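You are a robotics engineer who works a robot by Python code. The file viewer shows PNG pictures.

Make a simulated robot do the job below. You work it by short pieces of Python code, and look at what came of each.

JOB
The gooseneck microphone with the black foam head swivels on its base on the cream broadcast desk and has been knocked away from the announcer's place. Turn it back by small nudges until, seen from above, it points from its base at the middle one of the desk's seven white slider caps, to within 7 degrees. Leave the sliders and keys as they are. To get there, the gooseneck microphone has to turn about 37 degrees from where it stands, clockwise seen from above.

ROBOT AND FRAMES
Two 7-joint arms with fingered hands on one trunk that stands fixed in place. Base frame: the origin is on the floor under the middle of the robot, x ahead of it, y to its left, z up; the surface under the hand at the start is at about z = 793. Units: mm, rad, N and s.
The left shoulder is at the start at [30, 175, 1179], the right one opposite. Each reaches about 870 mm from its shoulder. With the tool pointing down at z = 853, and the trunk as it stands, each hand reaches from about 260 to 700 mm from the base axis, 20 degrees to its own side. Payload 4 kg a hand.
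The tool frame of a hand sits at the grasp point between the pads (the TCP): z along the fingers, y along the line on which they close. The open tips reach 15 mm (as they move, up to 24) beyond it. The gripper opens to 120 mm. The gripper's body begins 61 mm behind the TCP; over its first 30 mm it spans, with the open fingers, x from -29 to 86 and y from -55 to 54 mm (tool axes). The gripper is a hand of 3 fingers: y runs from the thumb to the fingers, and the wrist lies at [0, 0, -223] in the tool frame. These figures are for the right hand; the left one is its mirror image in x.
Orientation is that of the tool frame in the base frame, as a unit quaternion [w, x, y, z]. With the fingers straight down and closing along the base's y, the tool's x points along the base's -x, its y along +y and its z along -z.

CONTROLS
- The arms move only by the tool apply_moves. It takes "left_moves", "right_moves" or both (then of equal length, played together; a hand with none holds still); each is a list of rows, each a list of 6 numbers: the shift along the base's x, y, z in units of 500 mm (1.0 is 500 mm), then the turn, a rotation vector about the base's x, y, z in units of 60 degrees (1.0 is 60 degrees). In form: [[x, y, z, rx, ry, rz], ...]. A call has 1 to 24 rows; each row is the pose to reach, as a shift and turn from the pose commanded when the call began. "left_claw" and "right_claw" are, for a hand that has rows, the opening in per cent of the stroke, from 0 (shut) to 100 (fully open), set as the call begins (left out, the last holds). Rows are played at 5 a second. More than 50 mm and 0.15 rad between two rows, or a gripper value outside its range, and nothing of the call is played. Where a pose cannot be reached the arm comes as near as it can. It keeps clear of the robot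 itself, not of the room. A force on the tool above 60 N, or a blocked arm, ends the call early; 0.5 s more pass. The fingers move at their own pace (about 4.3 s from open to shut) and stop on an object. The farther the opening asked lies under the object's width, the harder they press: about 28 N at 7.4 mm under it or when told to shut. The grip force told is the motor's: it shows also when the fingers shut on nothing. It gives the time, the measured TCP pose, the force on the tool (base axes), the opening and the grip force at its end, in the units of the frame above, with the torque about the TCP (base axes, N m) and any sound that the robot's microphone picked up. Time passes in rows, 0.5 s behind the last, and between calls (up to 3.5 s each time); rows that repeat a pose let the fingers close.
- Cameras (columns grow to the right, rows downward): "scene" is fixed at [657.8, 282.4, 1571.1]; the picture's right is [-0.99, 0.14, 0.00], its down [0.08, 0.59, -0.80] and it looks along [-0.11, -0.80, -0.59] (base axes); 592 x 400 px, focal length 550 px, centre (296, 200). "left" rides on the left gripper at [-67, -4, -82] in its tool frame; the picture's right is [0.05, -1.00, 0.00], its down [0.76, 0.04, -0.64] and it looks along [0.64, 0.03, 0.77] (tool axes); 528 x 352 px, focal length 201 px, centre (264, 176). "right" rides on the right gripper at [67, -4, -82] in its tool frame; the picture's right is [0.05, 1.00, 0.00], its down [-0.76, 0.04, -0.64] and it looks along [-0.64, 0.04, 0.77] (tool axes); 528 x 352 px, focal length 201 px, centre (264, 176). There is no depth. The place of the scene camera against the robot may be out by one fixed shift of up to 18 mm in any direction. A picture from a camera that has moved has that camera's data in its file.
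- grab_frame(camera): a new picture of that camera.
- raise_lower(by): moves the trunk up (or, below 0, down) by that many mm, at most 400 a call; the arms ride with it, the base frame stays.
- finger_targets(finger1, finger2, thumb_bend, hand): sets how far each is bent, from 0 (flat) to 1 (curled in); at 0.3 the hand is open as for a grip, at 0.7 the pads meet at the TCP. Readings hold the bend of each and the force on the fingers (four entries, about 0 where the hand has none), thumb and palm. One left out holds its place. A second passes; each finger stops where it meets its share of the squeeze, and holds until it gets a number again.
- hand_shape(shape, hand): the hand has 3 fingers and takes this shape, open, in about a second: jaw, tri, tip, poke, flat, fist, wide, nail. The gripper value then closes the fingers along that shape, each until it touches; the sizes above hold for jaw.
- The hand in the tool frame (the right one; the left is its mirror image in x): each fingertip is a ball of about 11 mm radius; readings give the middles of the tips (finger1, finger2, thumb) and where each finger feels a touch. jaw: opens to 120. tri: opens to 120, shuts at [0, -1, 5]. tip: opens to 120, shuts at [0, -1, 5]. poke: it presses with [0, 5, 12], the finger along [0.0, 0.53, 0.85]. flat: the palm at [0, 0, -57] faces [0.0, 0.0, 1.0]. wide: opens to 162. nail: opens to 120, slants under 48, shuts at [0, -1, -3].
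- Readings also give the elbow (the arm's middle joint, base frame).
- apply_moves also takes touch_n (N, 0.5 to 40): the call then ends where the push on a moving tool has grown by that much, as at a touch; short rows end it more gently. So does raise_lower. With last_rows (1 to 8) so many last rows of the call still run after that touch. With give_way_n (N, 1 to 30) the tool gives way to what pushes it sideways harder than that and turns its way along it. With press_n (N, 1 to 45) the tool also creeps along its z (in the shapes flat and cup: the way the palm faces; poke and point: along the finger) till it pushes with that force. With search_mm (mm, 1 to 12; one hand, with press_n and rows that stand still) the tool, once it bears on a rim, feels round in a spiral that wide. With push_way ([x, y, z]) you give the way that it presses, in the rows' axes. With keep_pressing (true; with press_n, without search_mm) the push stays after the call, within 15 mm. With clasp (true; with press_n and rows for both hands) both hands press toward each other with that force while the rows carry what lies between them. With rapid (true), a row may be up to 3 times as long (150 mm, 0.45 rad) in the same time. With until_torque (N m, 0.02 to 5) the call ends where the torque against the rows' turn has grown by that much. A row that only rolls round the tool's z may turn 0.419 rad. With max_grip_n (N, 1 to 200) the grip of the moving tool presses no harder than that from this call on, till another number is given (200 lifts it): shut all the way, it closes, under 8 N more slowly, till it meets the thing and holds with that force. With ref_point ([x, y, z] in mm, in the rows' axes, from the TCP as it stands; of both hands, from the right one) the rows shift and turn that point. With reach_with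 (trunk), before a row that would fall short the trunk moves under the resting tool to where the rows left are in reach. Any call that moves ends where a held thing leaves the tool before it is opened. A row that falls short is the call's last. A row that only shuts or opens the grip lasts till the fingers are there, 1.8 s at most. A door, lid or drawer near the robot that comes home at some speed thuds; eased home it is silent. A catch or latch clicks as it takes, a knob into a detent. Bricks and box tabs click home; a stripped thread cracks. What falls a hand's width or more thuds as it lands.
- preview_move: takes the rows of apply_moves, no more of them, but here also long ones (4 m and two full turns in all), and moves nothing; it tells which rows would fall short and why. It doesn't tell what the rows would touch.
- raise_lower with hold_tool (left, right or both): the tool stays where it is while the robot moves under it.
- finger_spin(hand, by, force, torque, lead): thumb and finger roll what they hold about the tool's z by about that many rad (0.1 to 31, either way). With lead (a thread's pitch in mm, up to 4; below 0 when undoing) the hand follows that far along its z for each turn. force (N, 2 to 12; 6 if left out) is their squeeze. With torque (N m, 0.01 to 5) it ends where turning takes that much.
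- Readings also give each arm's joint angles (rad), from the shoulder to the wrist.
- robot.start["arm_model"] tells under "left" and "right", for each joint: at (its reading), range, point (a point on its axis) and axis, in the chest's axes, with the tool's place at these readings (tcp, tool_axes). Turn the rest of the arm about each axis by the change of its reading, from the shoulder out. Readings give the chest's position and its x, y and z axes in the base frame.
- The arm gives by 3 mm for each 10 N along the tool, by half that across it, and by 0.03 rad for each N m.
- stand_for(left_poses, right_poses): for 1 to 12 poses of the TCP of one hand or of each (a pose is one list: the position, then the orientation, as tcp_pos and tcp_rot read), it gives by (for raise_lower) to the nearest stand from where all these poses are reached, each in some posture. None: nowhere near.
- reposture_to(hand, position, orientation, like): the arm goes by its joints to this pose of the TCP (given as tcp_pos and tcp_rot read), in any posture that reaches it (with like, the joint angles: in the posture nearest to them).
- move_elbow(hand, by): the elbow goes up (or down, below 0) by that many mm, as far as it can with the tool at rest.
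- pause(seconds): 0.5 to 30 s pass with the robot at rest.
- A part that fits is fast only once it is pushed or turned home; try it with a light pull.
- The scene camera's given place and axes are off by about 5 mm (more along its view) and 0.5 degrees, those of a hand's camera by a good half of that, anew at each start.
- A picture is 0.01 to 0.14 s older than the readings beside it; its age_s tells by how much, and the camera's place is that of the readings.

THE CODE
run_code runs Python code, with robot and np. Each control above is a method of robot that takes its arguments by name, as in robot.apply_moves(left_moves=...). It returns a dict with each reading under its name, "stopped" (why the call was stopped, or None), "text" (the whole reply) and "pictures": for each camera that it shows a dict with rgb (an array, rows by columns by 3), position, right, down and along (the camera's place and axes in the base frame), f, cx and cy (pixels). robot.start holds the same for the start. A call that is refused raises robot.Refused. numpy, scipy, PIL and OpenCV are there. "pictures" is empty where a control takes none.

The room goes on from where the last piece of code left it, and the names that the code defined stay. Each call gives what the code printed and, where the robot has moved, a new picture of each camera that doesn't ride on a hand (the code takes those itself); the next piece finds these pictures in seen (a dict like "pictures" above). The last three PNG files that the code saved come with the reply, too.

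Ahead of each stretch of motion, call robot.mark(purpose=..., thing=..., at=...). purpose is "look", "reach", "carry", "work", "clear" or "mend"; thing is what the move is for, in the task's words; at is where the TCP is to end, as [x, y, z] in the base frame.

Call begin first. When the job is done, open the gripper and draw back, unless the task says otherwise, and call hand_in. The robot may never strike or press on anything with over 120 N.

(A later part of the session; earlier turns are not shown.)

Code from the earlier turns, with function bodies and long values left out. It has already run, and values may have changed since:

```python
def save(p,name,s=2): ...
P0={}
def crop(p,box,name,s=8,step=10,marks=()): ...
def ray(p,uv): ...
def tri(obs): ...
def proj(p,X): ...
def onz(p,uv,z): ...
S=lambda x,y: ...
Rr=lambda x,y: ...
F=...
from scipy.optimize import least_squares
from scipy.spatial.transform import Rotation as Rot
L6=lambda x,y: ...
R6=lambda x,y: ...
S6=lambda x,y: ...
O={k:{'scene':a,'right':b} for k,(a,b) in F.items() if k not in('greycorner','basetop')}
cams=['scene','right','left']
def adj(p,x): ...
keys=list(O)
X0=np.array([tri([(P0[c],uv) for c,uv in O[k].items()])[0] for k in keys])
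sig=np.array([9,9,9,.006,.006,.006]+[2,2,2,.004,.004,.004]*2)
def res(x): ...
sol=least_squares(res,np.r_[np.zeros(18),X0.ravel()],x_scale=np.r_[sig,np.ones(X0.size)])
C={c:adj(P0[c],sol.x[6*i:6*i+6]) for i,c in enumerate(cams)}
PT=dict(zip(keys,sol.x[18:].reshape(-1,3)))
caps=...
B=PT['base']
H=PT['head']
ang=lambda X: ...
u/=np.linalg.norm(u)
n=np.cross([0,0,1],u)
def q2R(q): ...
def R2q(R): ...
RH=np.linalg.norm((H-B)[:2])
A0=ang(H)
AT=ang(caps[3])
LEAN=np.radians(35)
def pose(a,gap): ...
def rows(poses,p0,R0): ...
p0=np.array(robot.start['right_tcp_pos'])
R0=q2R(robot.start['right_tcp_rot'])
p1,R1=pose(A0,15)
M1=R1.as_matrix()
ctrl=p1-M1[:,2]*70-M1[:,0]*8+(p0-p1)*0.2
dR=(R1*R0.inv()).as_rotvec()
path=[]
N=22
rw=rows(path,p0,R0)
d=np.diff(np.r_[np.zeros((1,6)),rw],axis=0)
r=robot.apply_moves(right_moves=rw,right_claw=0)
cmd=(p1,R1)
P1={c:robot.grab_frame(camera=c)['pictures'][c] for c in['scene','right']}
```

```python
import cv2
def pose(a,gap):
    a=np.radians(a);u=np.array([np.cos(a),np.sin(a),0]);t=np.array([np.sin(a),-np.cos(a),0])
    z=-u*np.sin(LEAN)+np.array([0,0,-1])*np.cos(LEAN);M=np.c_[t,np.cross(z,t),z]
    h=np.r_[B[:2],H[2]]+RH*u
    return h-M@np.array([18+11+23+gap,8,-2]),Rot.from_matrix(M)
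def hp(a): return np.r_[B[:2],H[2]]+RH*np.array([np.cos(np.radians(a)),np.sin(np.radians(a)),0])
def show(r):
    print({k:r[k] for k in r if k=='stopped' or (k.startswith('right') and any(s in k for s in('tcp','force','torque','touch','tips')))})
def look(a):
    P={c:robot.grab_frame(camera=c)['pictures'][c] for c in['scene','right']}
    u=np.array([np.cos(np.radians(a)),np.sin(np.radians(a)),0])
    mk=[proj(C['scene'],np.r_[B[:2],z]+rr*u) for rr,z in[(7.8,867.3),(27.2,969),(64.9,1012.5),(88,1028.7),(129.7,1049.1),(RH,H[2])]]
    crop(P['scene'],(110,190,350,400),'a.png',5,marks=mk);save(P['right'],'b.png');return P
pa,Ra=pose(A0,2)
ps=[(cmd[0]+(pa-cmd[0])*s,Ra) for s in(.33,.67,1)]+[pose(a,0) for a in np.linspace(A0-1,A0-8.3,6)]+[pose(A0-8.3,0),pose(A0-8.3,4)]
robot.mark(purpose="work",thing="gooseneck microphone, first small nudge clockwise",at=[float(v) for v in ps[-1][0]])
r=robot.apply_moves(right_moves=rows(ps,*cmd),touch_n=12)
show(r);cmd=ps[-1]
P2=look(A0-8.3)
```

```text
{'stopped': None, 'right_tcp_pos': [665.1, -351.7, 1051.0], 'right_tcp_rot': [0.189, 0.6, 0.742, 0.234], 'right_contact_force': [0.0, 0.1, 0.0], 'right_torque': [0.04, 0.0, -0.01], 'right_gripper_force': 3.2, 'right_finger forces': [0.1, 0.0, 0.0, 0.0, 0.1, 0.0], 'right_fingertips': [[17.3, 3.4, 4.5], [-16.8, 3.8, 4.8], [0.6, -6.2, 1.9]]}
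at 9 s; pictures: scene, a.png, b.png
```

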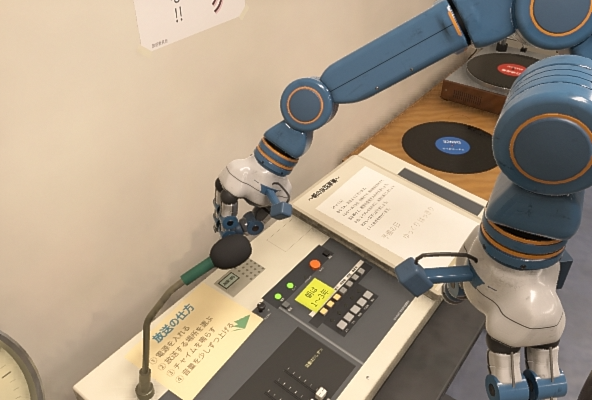

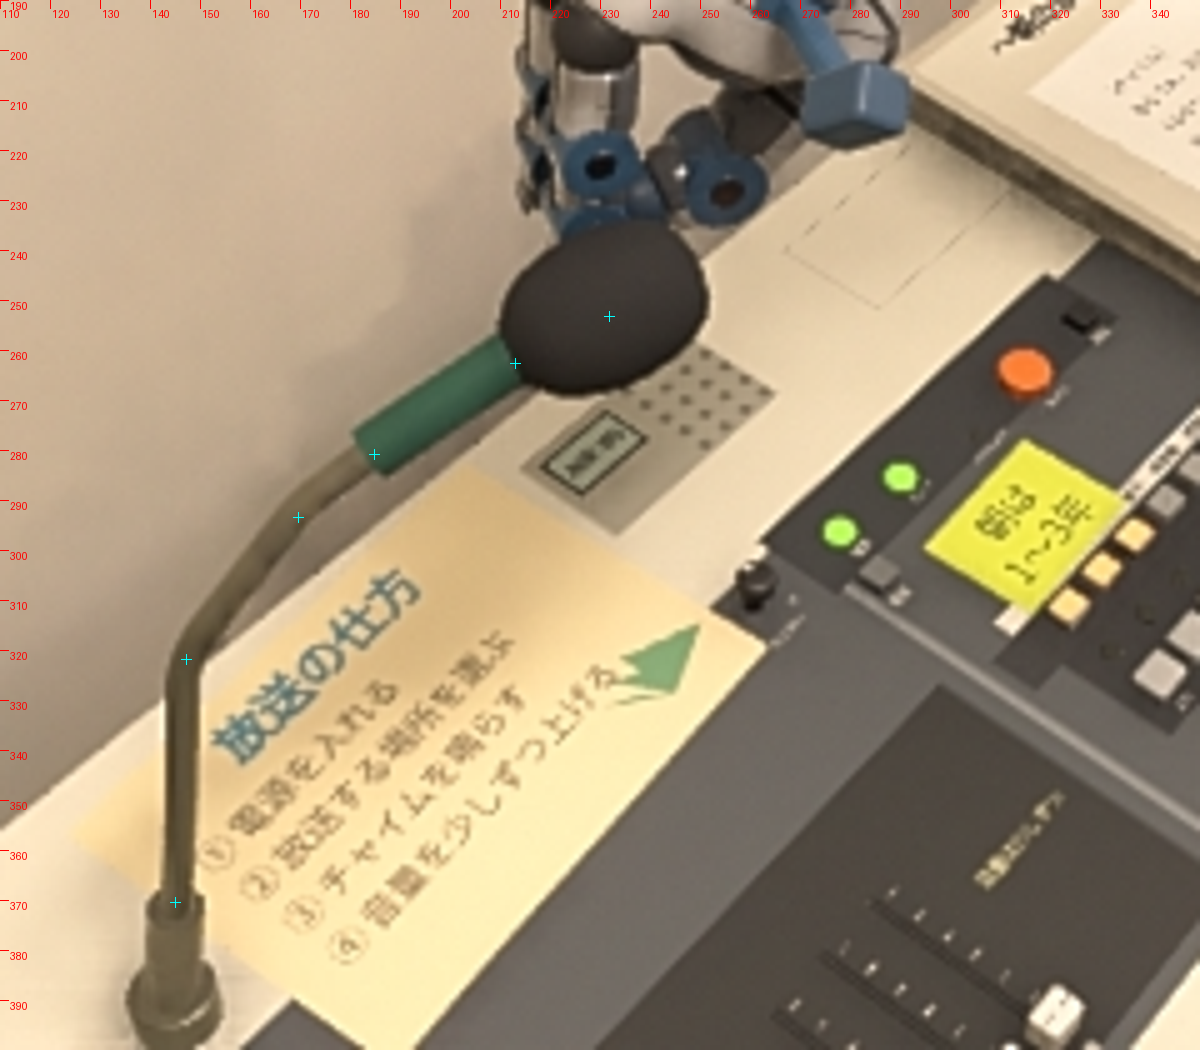

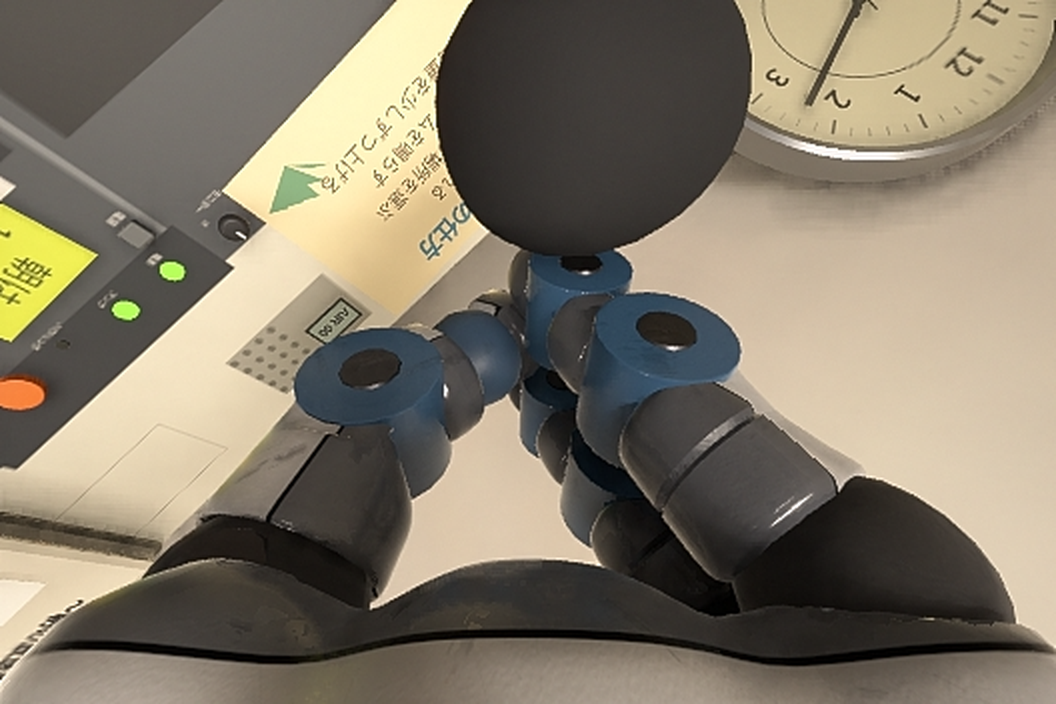

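```python
acur=A0-8.3
def nudge(da,name,back=True):
    global cmd,acur
    a1=acur-da
    ps=[pose(acur,0)]+[pose(a,0) for a in np.linspace(acur,a1,7)[1:]]
    if back: ps+=[pose(a1,1),pose(a1,4)]
    robot.mark(purpose="work",thing="gooseneck microphone, %s small nudge clockwise"%name,at=[float(v) for v in ps[-1][0]])
    r=robot.apply_moves(right_moves=rows(ps,*cmd),touch_n=12)
    show(r)
    if r['stopped']: raise RuntimeError(r['text'])
    cmd=ps[-1];acur=a1
    return {c:robot.grab_frame(camera=c)['pictures'][c] for c in['scene','right']}
PN=[nudge(8.3,n) for n in('second','third','fourth')]
print(acur)
P3=look(acur)
```

```text
{'stopped': None, 'right_tcp_pos': [653.9, -329.2, 1051.9], 'right_tcp_rot': [0.205, 0.65, 0.698, 0.221], 'right_contact_force': [0.1, -0.4, -0.1], 'right_torque': [0.0, 0.03, 0.01], 'right_gripper_force': 3.0, 'right_finger forces': [0.1, 0.1, 0.1, 0.0, 0.0, 0.1], 'right_fingertips': [[16.5, 5.8, 6.3], [-16.8, 3.8, 4.8], [0.3, -8.0, 2.7]]}
{'stopped': None, 'right_tcp_pos': [646.0, -304.6, 1049.7], 'right_tcp_rot': [0.22, 0.7, 0.648, 0.205], 'right_contact_force': [0.4, 0.6, -0.6], 'right_torque': [-0.04, -0.01, 0.0], 'right_gripper_force': 3.7, 'right_finger forces': [0.0, 0.1, 0.0, 0.0, 0.1, 0.0], 'right_fingertips': [[15.7, 3.7, 5.0], [-17.4, 4.8, 5.8], [0.3, -8.0, 2.7]]}
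{'stopped': None, 'right_tcp_pos': [642.6, -281.4, 1051.1], 'right_tcp_rot': [0.236, 0.745, 0.596, 0.188], 'right_contact_force': [-0.2, -0.3, -0.5], 'right_torque': [0.02, -0.02, -0.01], 'right_gripper_force': 3.0, 'right_finger forces': [0.1, 0.0, 0.0, 0.1, 0.0, 0.0], 'right_fingertips': [[15.9, 4.8, 6.0], [-16.6, 3.8, 4.8], [0.3, -8.0, 2.7]]}
167.28959814658768
at 17 s; pictures: scene, a.png, b.png
```

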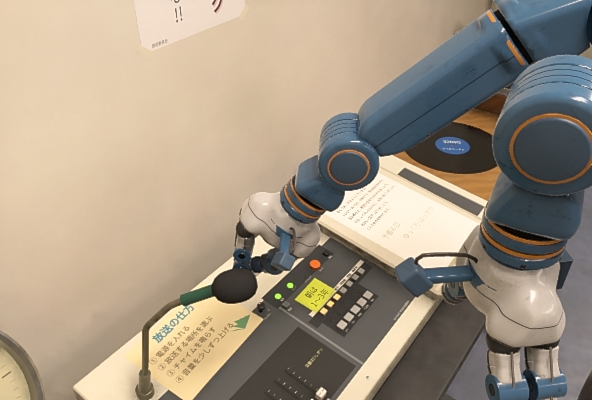

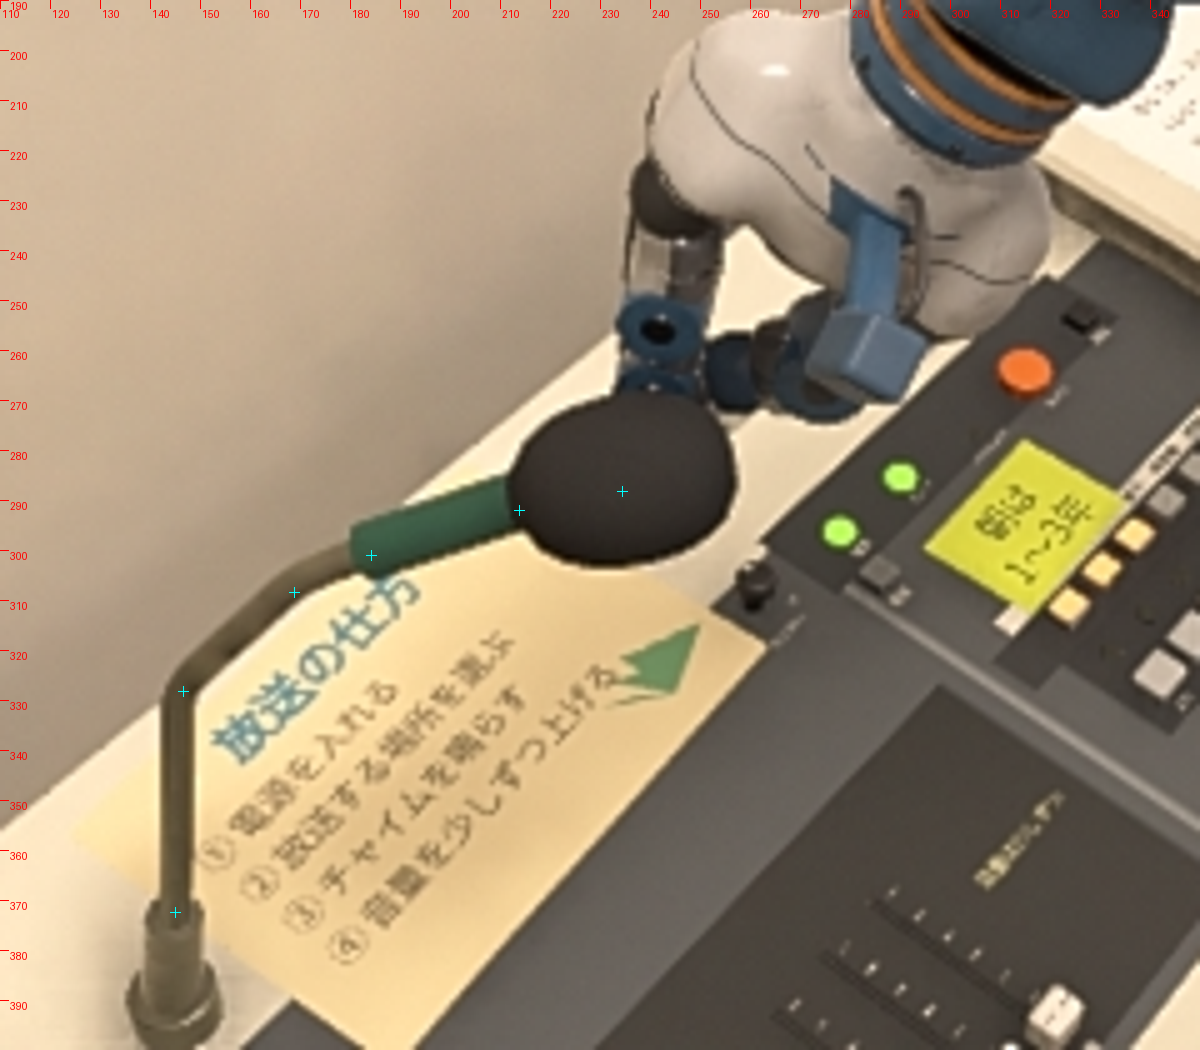

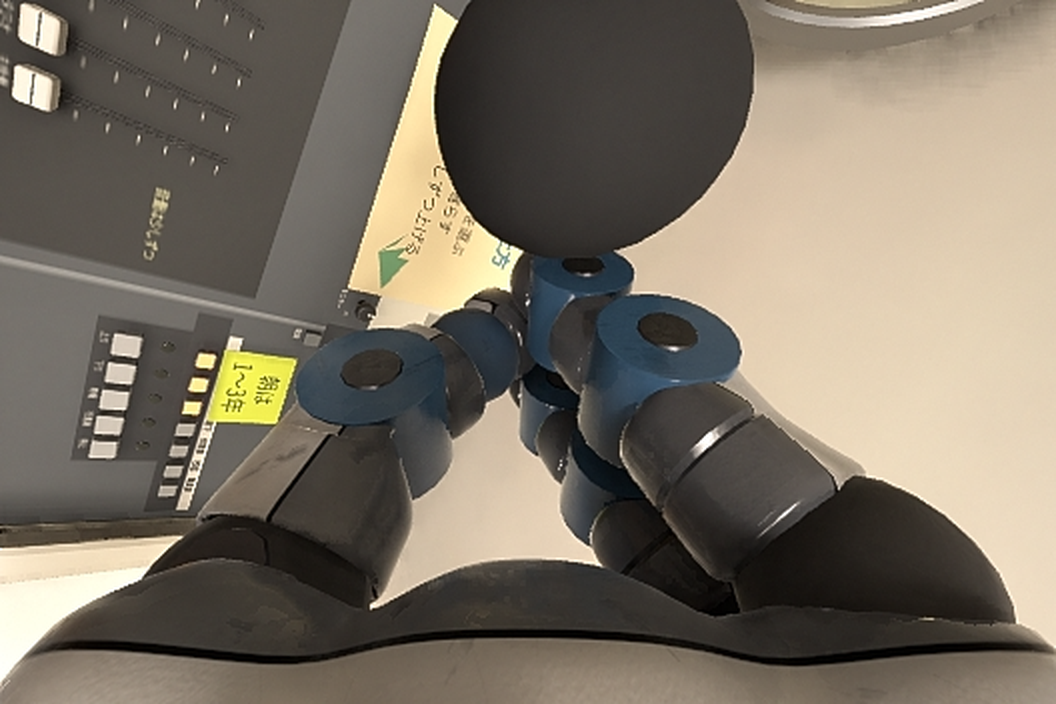

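```python
print('now',ang(onz(C['scene'],(110+623/5,190+480/5),H[2])),onz(C['scene'],(110+623/5,190+480/5),H[2]))
for k in range(2):print(proj(P3['right'],caps[k])*2)
for k in['arrow','w1','panelcorner','papercorner']:print(k,proj(P3['right'],PT[k])*2)
print(tri([(P3['right'],(33/2,88/2)),(C['right'],Rr(645,186)),(C['scene'],S(1056,908))]))
print(tri([(P3['right'],(39/2,27/2)),(C['right'],Rr(678,233))]))
```

```text
now 168.83871503686777 [ 659.52547737 -230.66686898 1057.92700631]
[27.71599982 94.5646928 ]
[35.05348056 36.69816403]
arrow [379.33272828 290.36136253]
w1 [122.92851948 348.22930007]
panelcorner [250.87463341 300.70452506]
papercorner [345.13463723 290.17275572]
(array([ 539.53808149, -230.86376672,  800.69196845]), [array([ 1.7,  1.1, -0.5]), array([-0.9, -0. , -0.4]), array([-0.8, -1.1,  0.8])])
(array([ 559.11111731, -210.77099423,  795.50259416]), [array([-0.,  0.,  0.]), array([ 0., -0., -0.])])
at 17 s; pictures: none, as the robot has not moved
```

```python
nudge(8.8,'last')
P4=look(AT)
```

```text
{'stopped': None, 'right_tcp_pos': [641.4, -253.7, 1050.1], 'right_tcp_rot': [0.247, 0.79, 0.535, 0.169], 'right_contact_force': [-0.7, -1.0, -0.6], 'right_torque': [-0.03, -0.01, 0.01], 'right_gripper_force': 3.2, 'right_finger forces': [0.1, 0.0, 0.1, 0.1, 0.0, 0.0], 'right_fingertips': [[15.9, 4.8, 6.0], [-16.0, 5.5, 5.5], [0.3, -8.0, 2.7]]}
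at 19 s; pictures: scene, a.png, b.png
```

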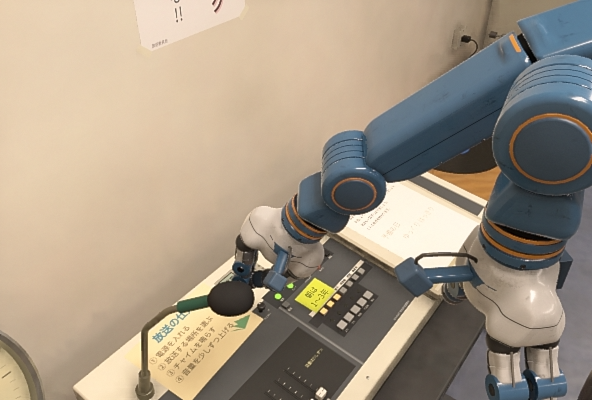

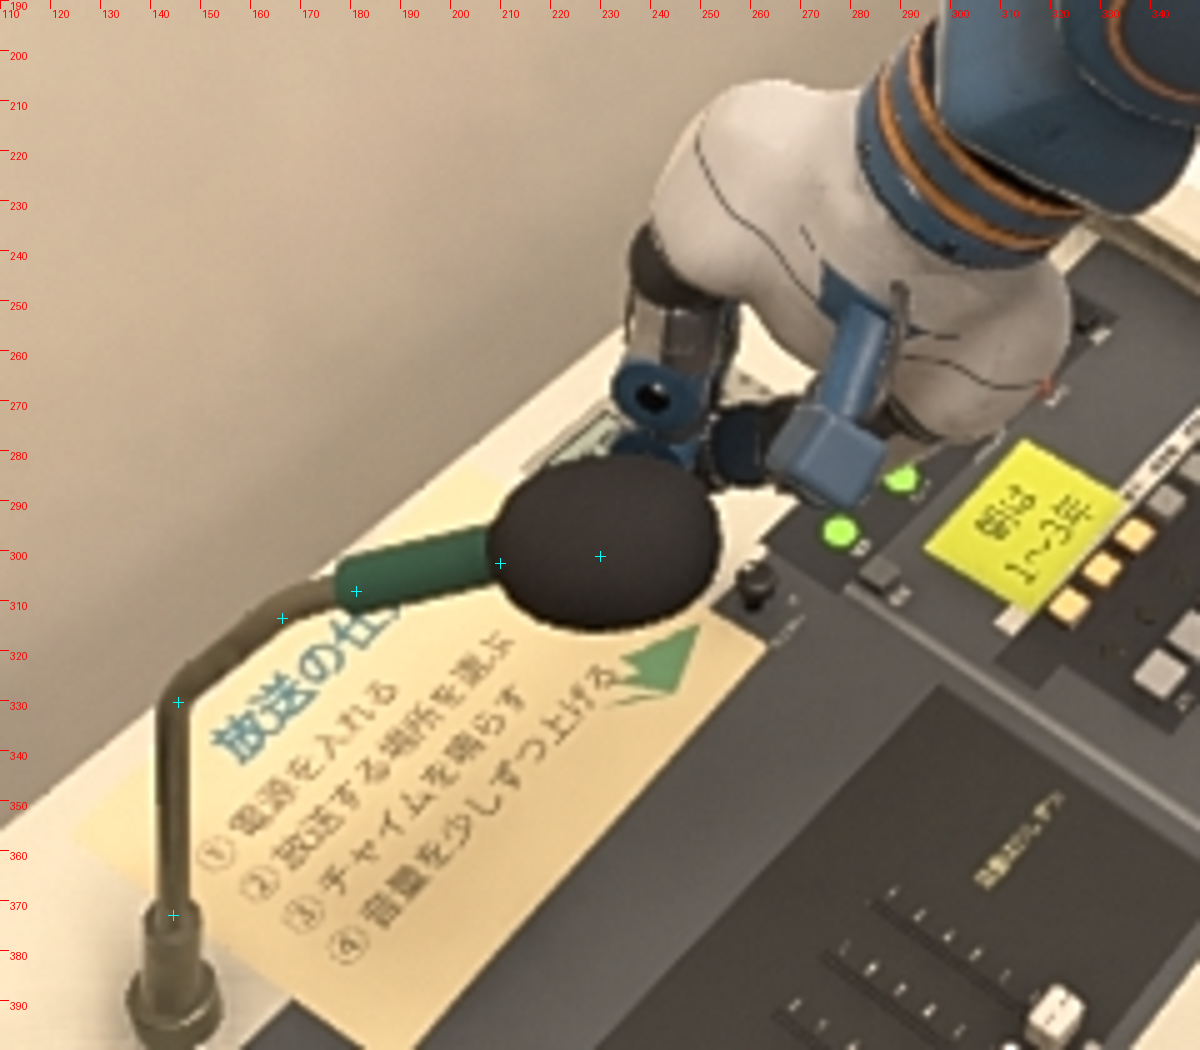

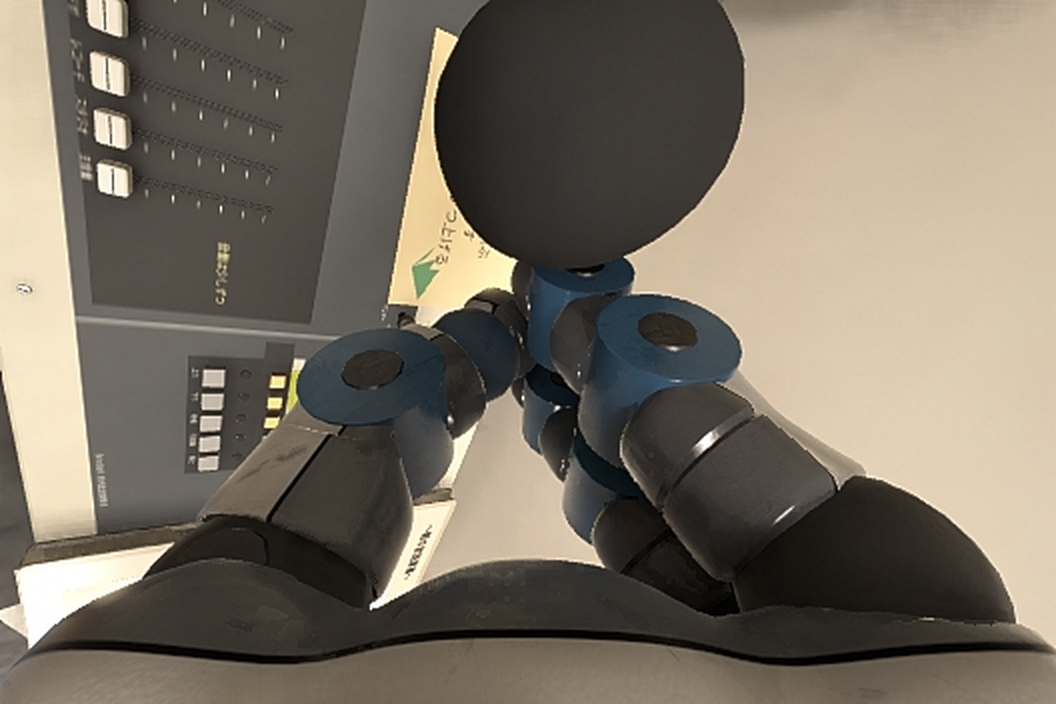

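```python
c4,e=tri([(P4['right'],(105/2,15/2)),(C['right'],Rr(742,321))]);print('cap4',c4,e,ang(c4))
pe,Re=cmd;M=Re.as_matrix()
pend=pe-M[:,0]*90-M[:,2]*140;ct=pe-M[:,0]*50-M[:,2]*15
ps=[]
for i in range(1,19):
    s=i/18;s=np.sin(s*np.pi/2)**1.4
    ps.append(((1-s)**2*pe+2*s*(1-s)*ct+s*s*pend,Re))
rw=rows(ps,*cmd)
pv=robot.preview_move(right_moves=rw)['text'];print(pv)
if 'every row is in reach' in pv:
    robot.mark(purpose="clear",thing="gooseneck microphone",at=[float(v) for v in pend])
    r=robot.apply_moves(right_moves=rw,right_claw=100);show(r);print(r['right_gripper_width']);cmd=ps[-1]
    P5=look(AT)
```

```text
cap4 [ 594.54950166 -174.56000312  798.31458248] [array([-0.1,  0.1,  0. ]), array([ 0.1, -0.1, -0. ])] 158.43676952905355
every row is in reach
right fingertips at the last pose, as now bent (base frame): [[546.0, -296.0, 1164.0], [534.0, -326.0, 1164.0], [529.0, -307.0, 1159.0]]
{'stopped': None, 'right_tcp_pos': [531.3, -309.2, 1165.6], 'right_tcp_rot': [0.247, 0.79, 0.535, 0.169], 'right_contact_force': [-0.1, -0.1, 0.3], 'right_torque': [0.01, 0.01, 0.02], 'right_gripper_force': 0.0, 'right_finger forces': [0.0, 0.0, 0.1, 0.0, 0.0, 0.0], 'right_fingertips': [[15.5, 69.8, 5.9], [-14.7, 70.2, 5.0], [0.9, -71.9, 2.9]]}
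119.5
at 25 s; pictures: scene, a.png, b.png
```

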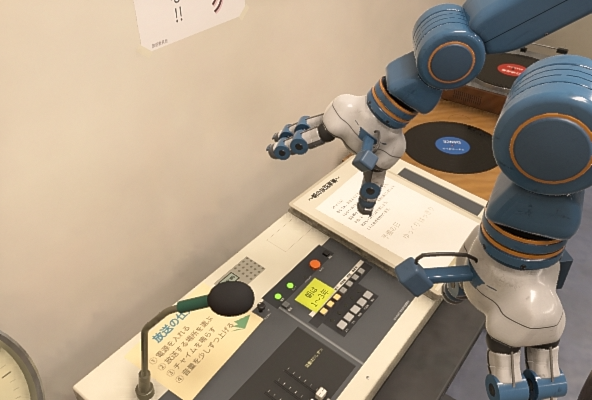

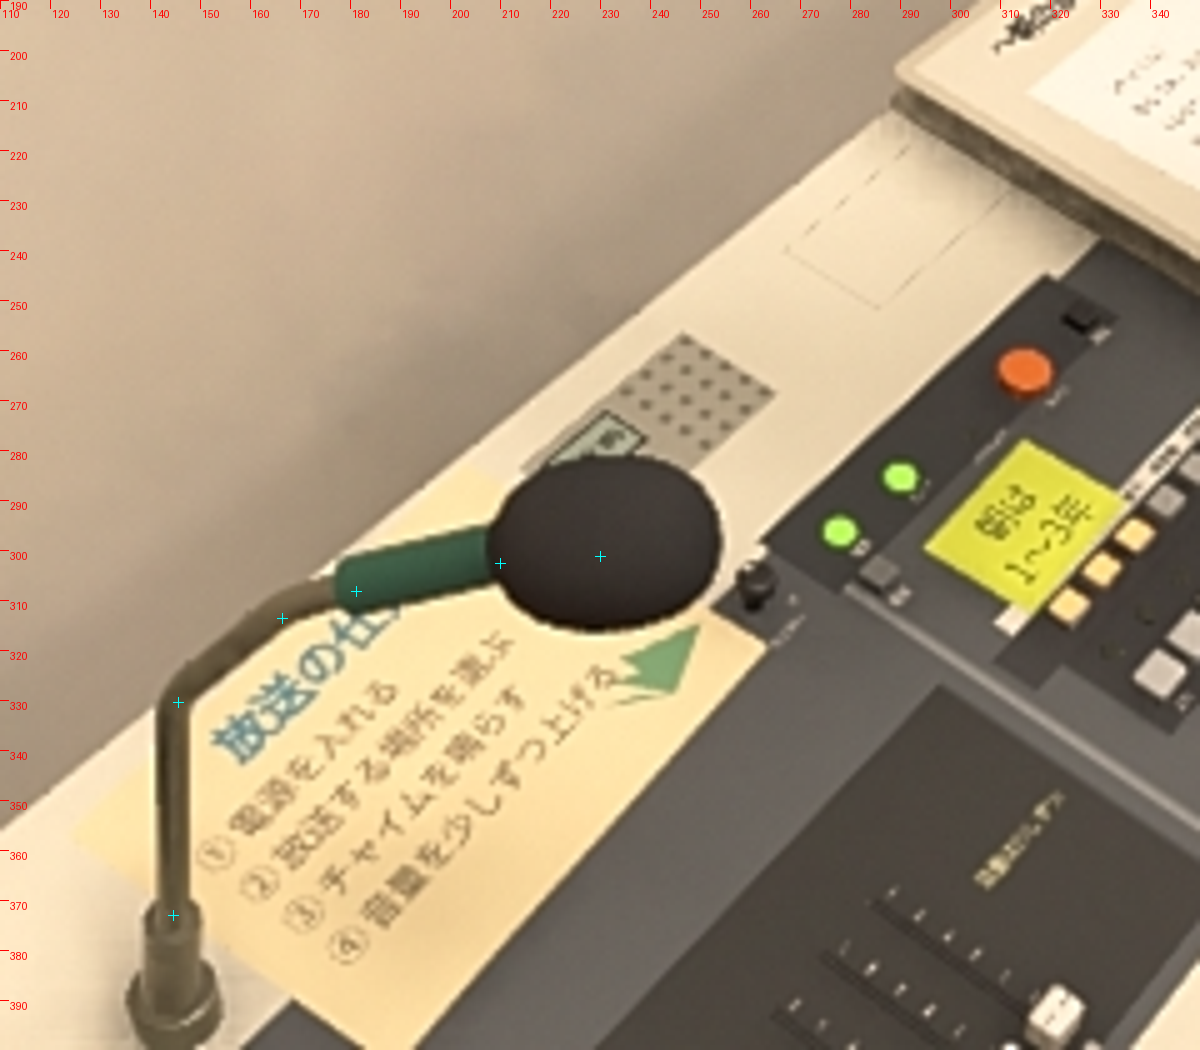

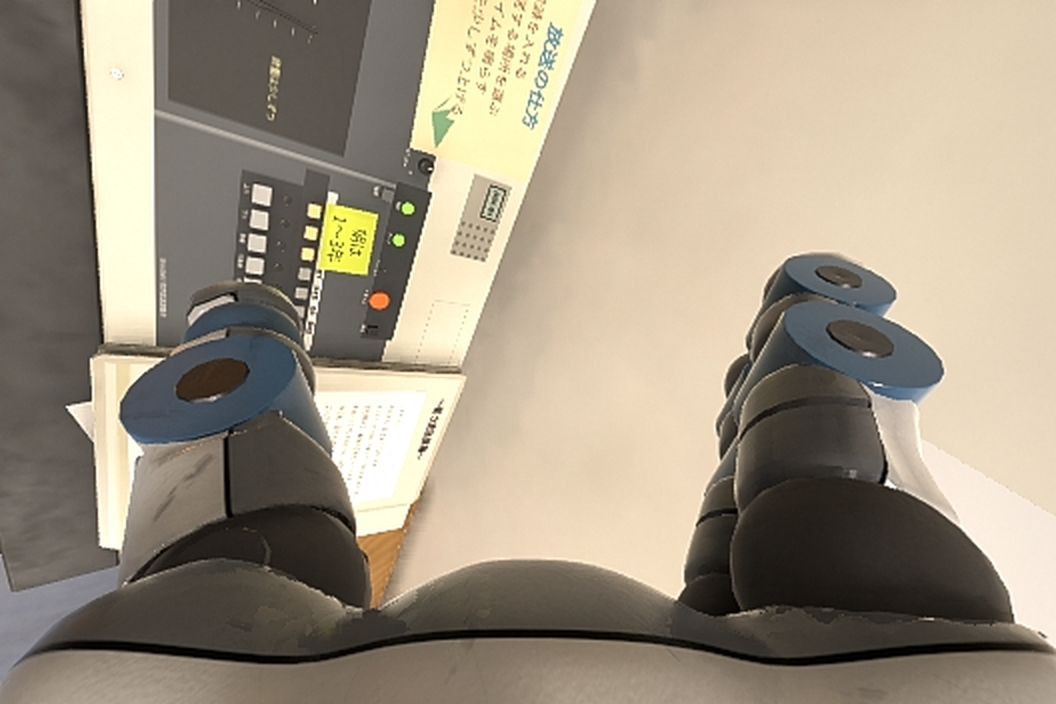

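```python
Hf=onz(C['scene'],(110+604/5,190+544/5),H[2]);print(Hf,np.linalg.norm((Hf-B)[:2]),'bearing',ang(Hf),'target',AT,ang(c4),'turned',A0-ang(Hf))
```

```text
[ 665.50901961 -208.94141379 1057.92700631] 156.69386306795803 bearing 160.59301072032056 target 158.99007383608267 158.43676952905355 turned 39.89658742626716
at 25 s; pictures: none, as the robot has not moved
```

Request:
hand_in()

```text
Handed in.
```

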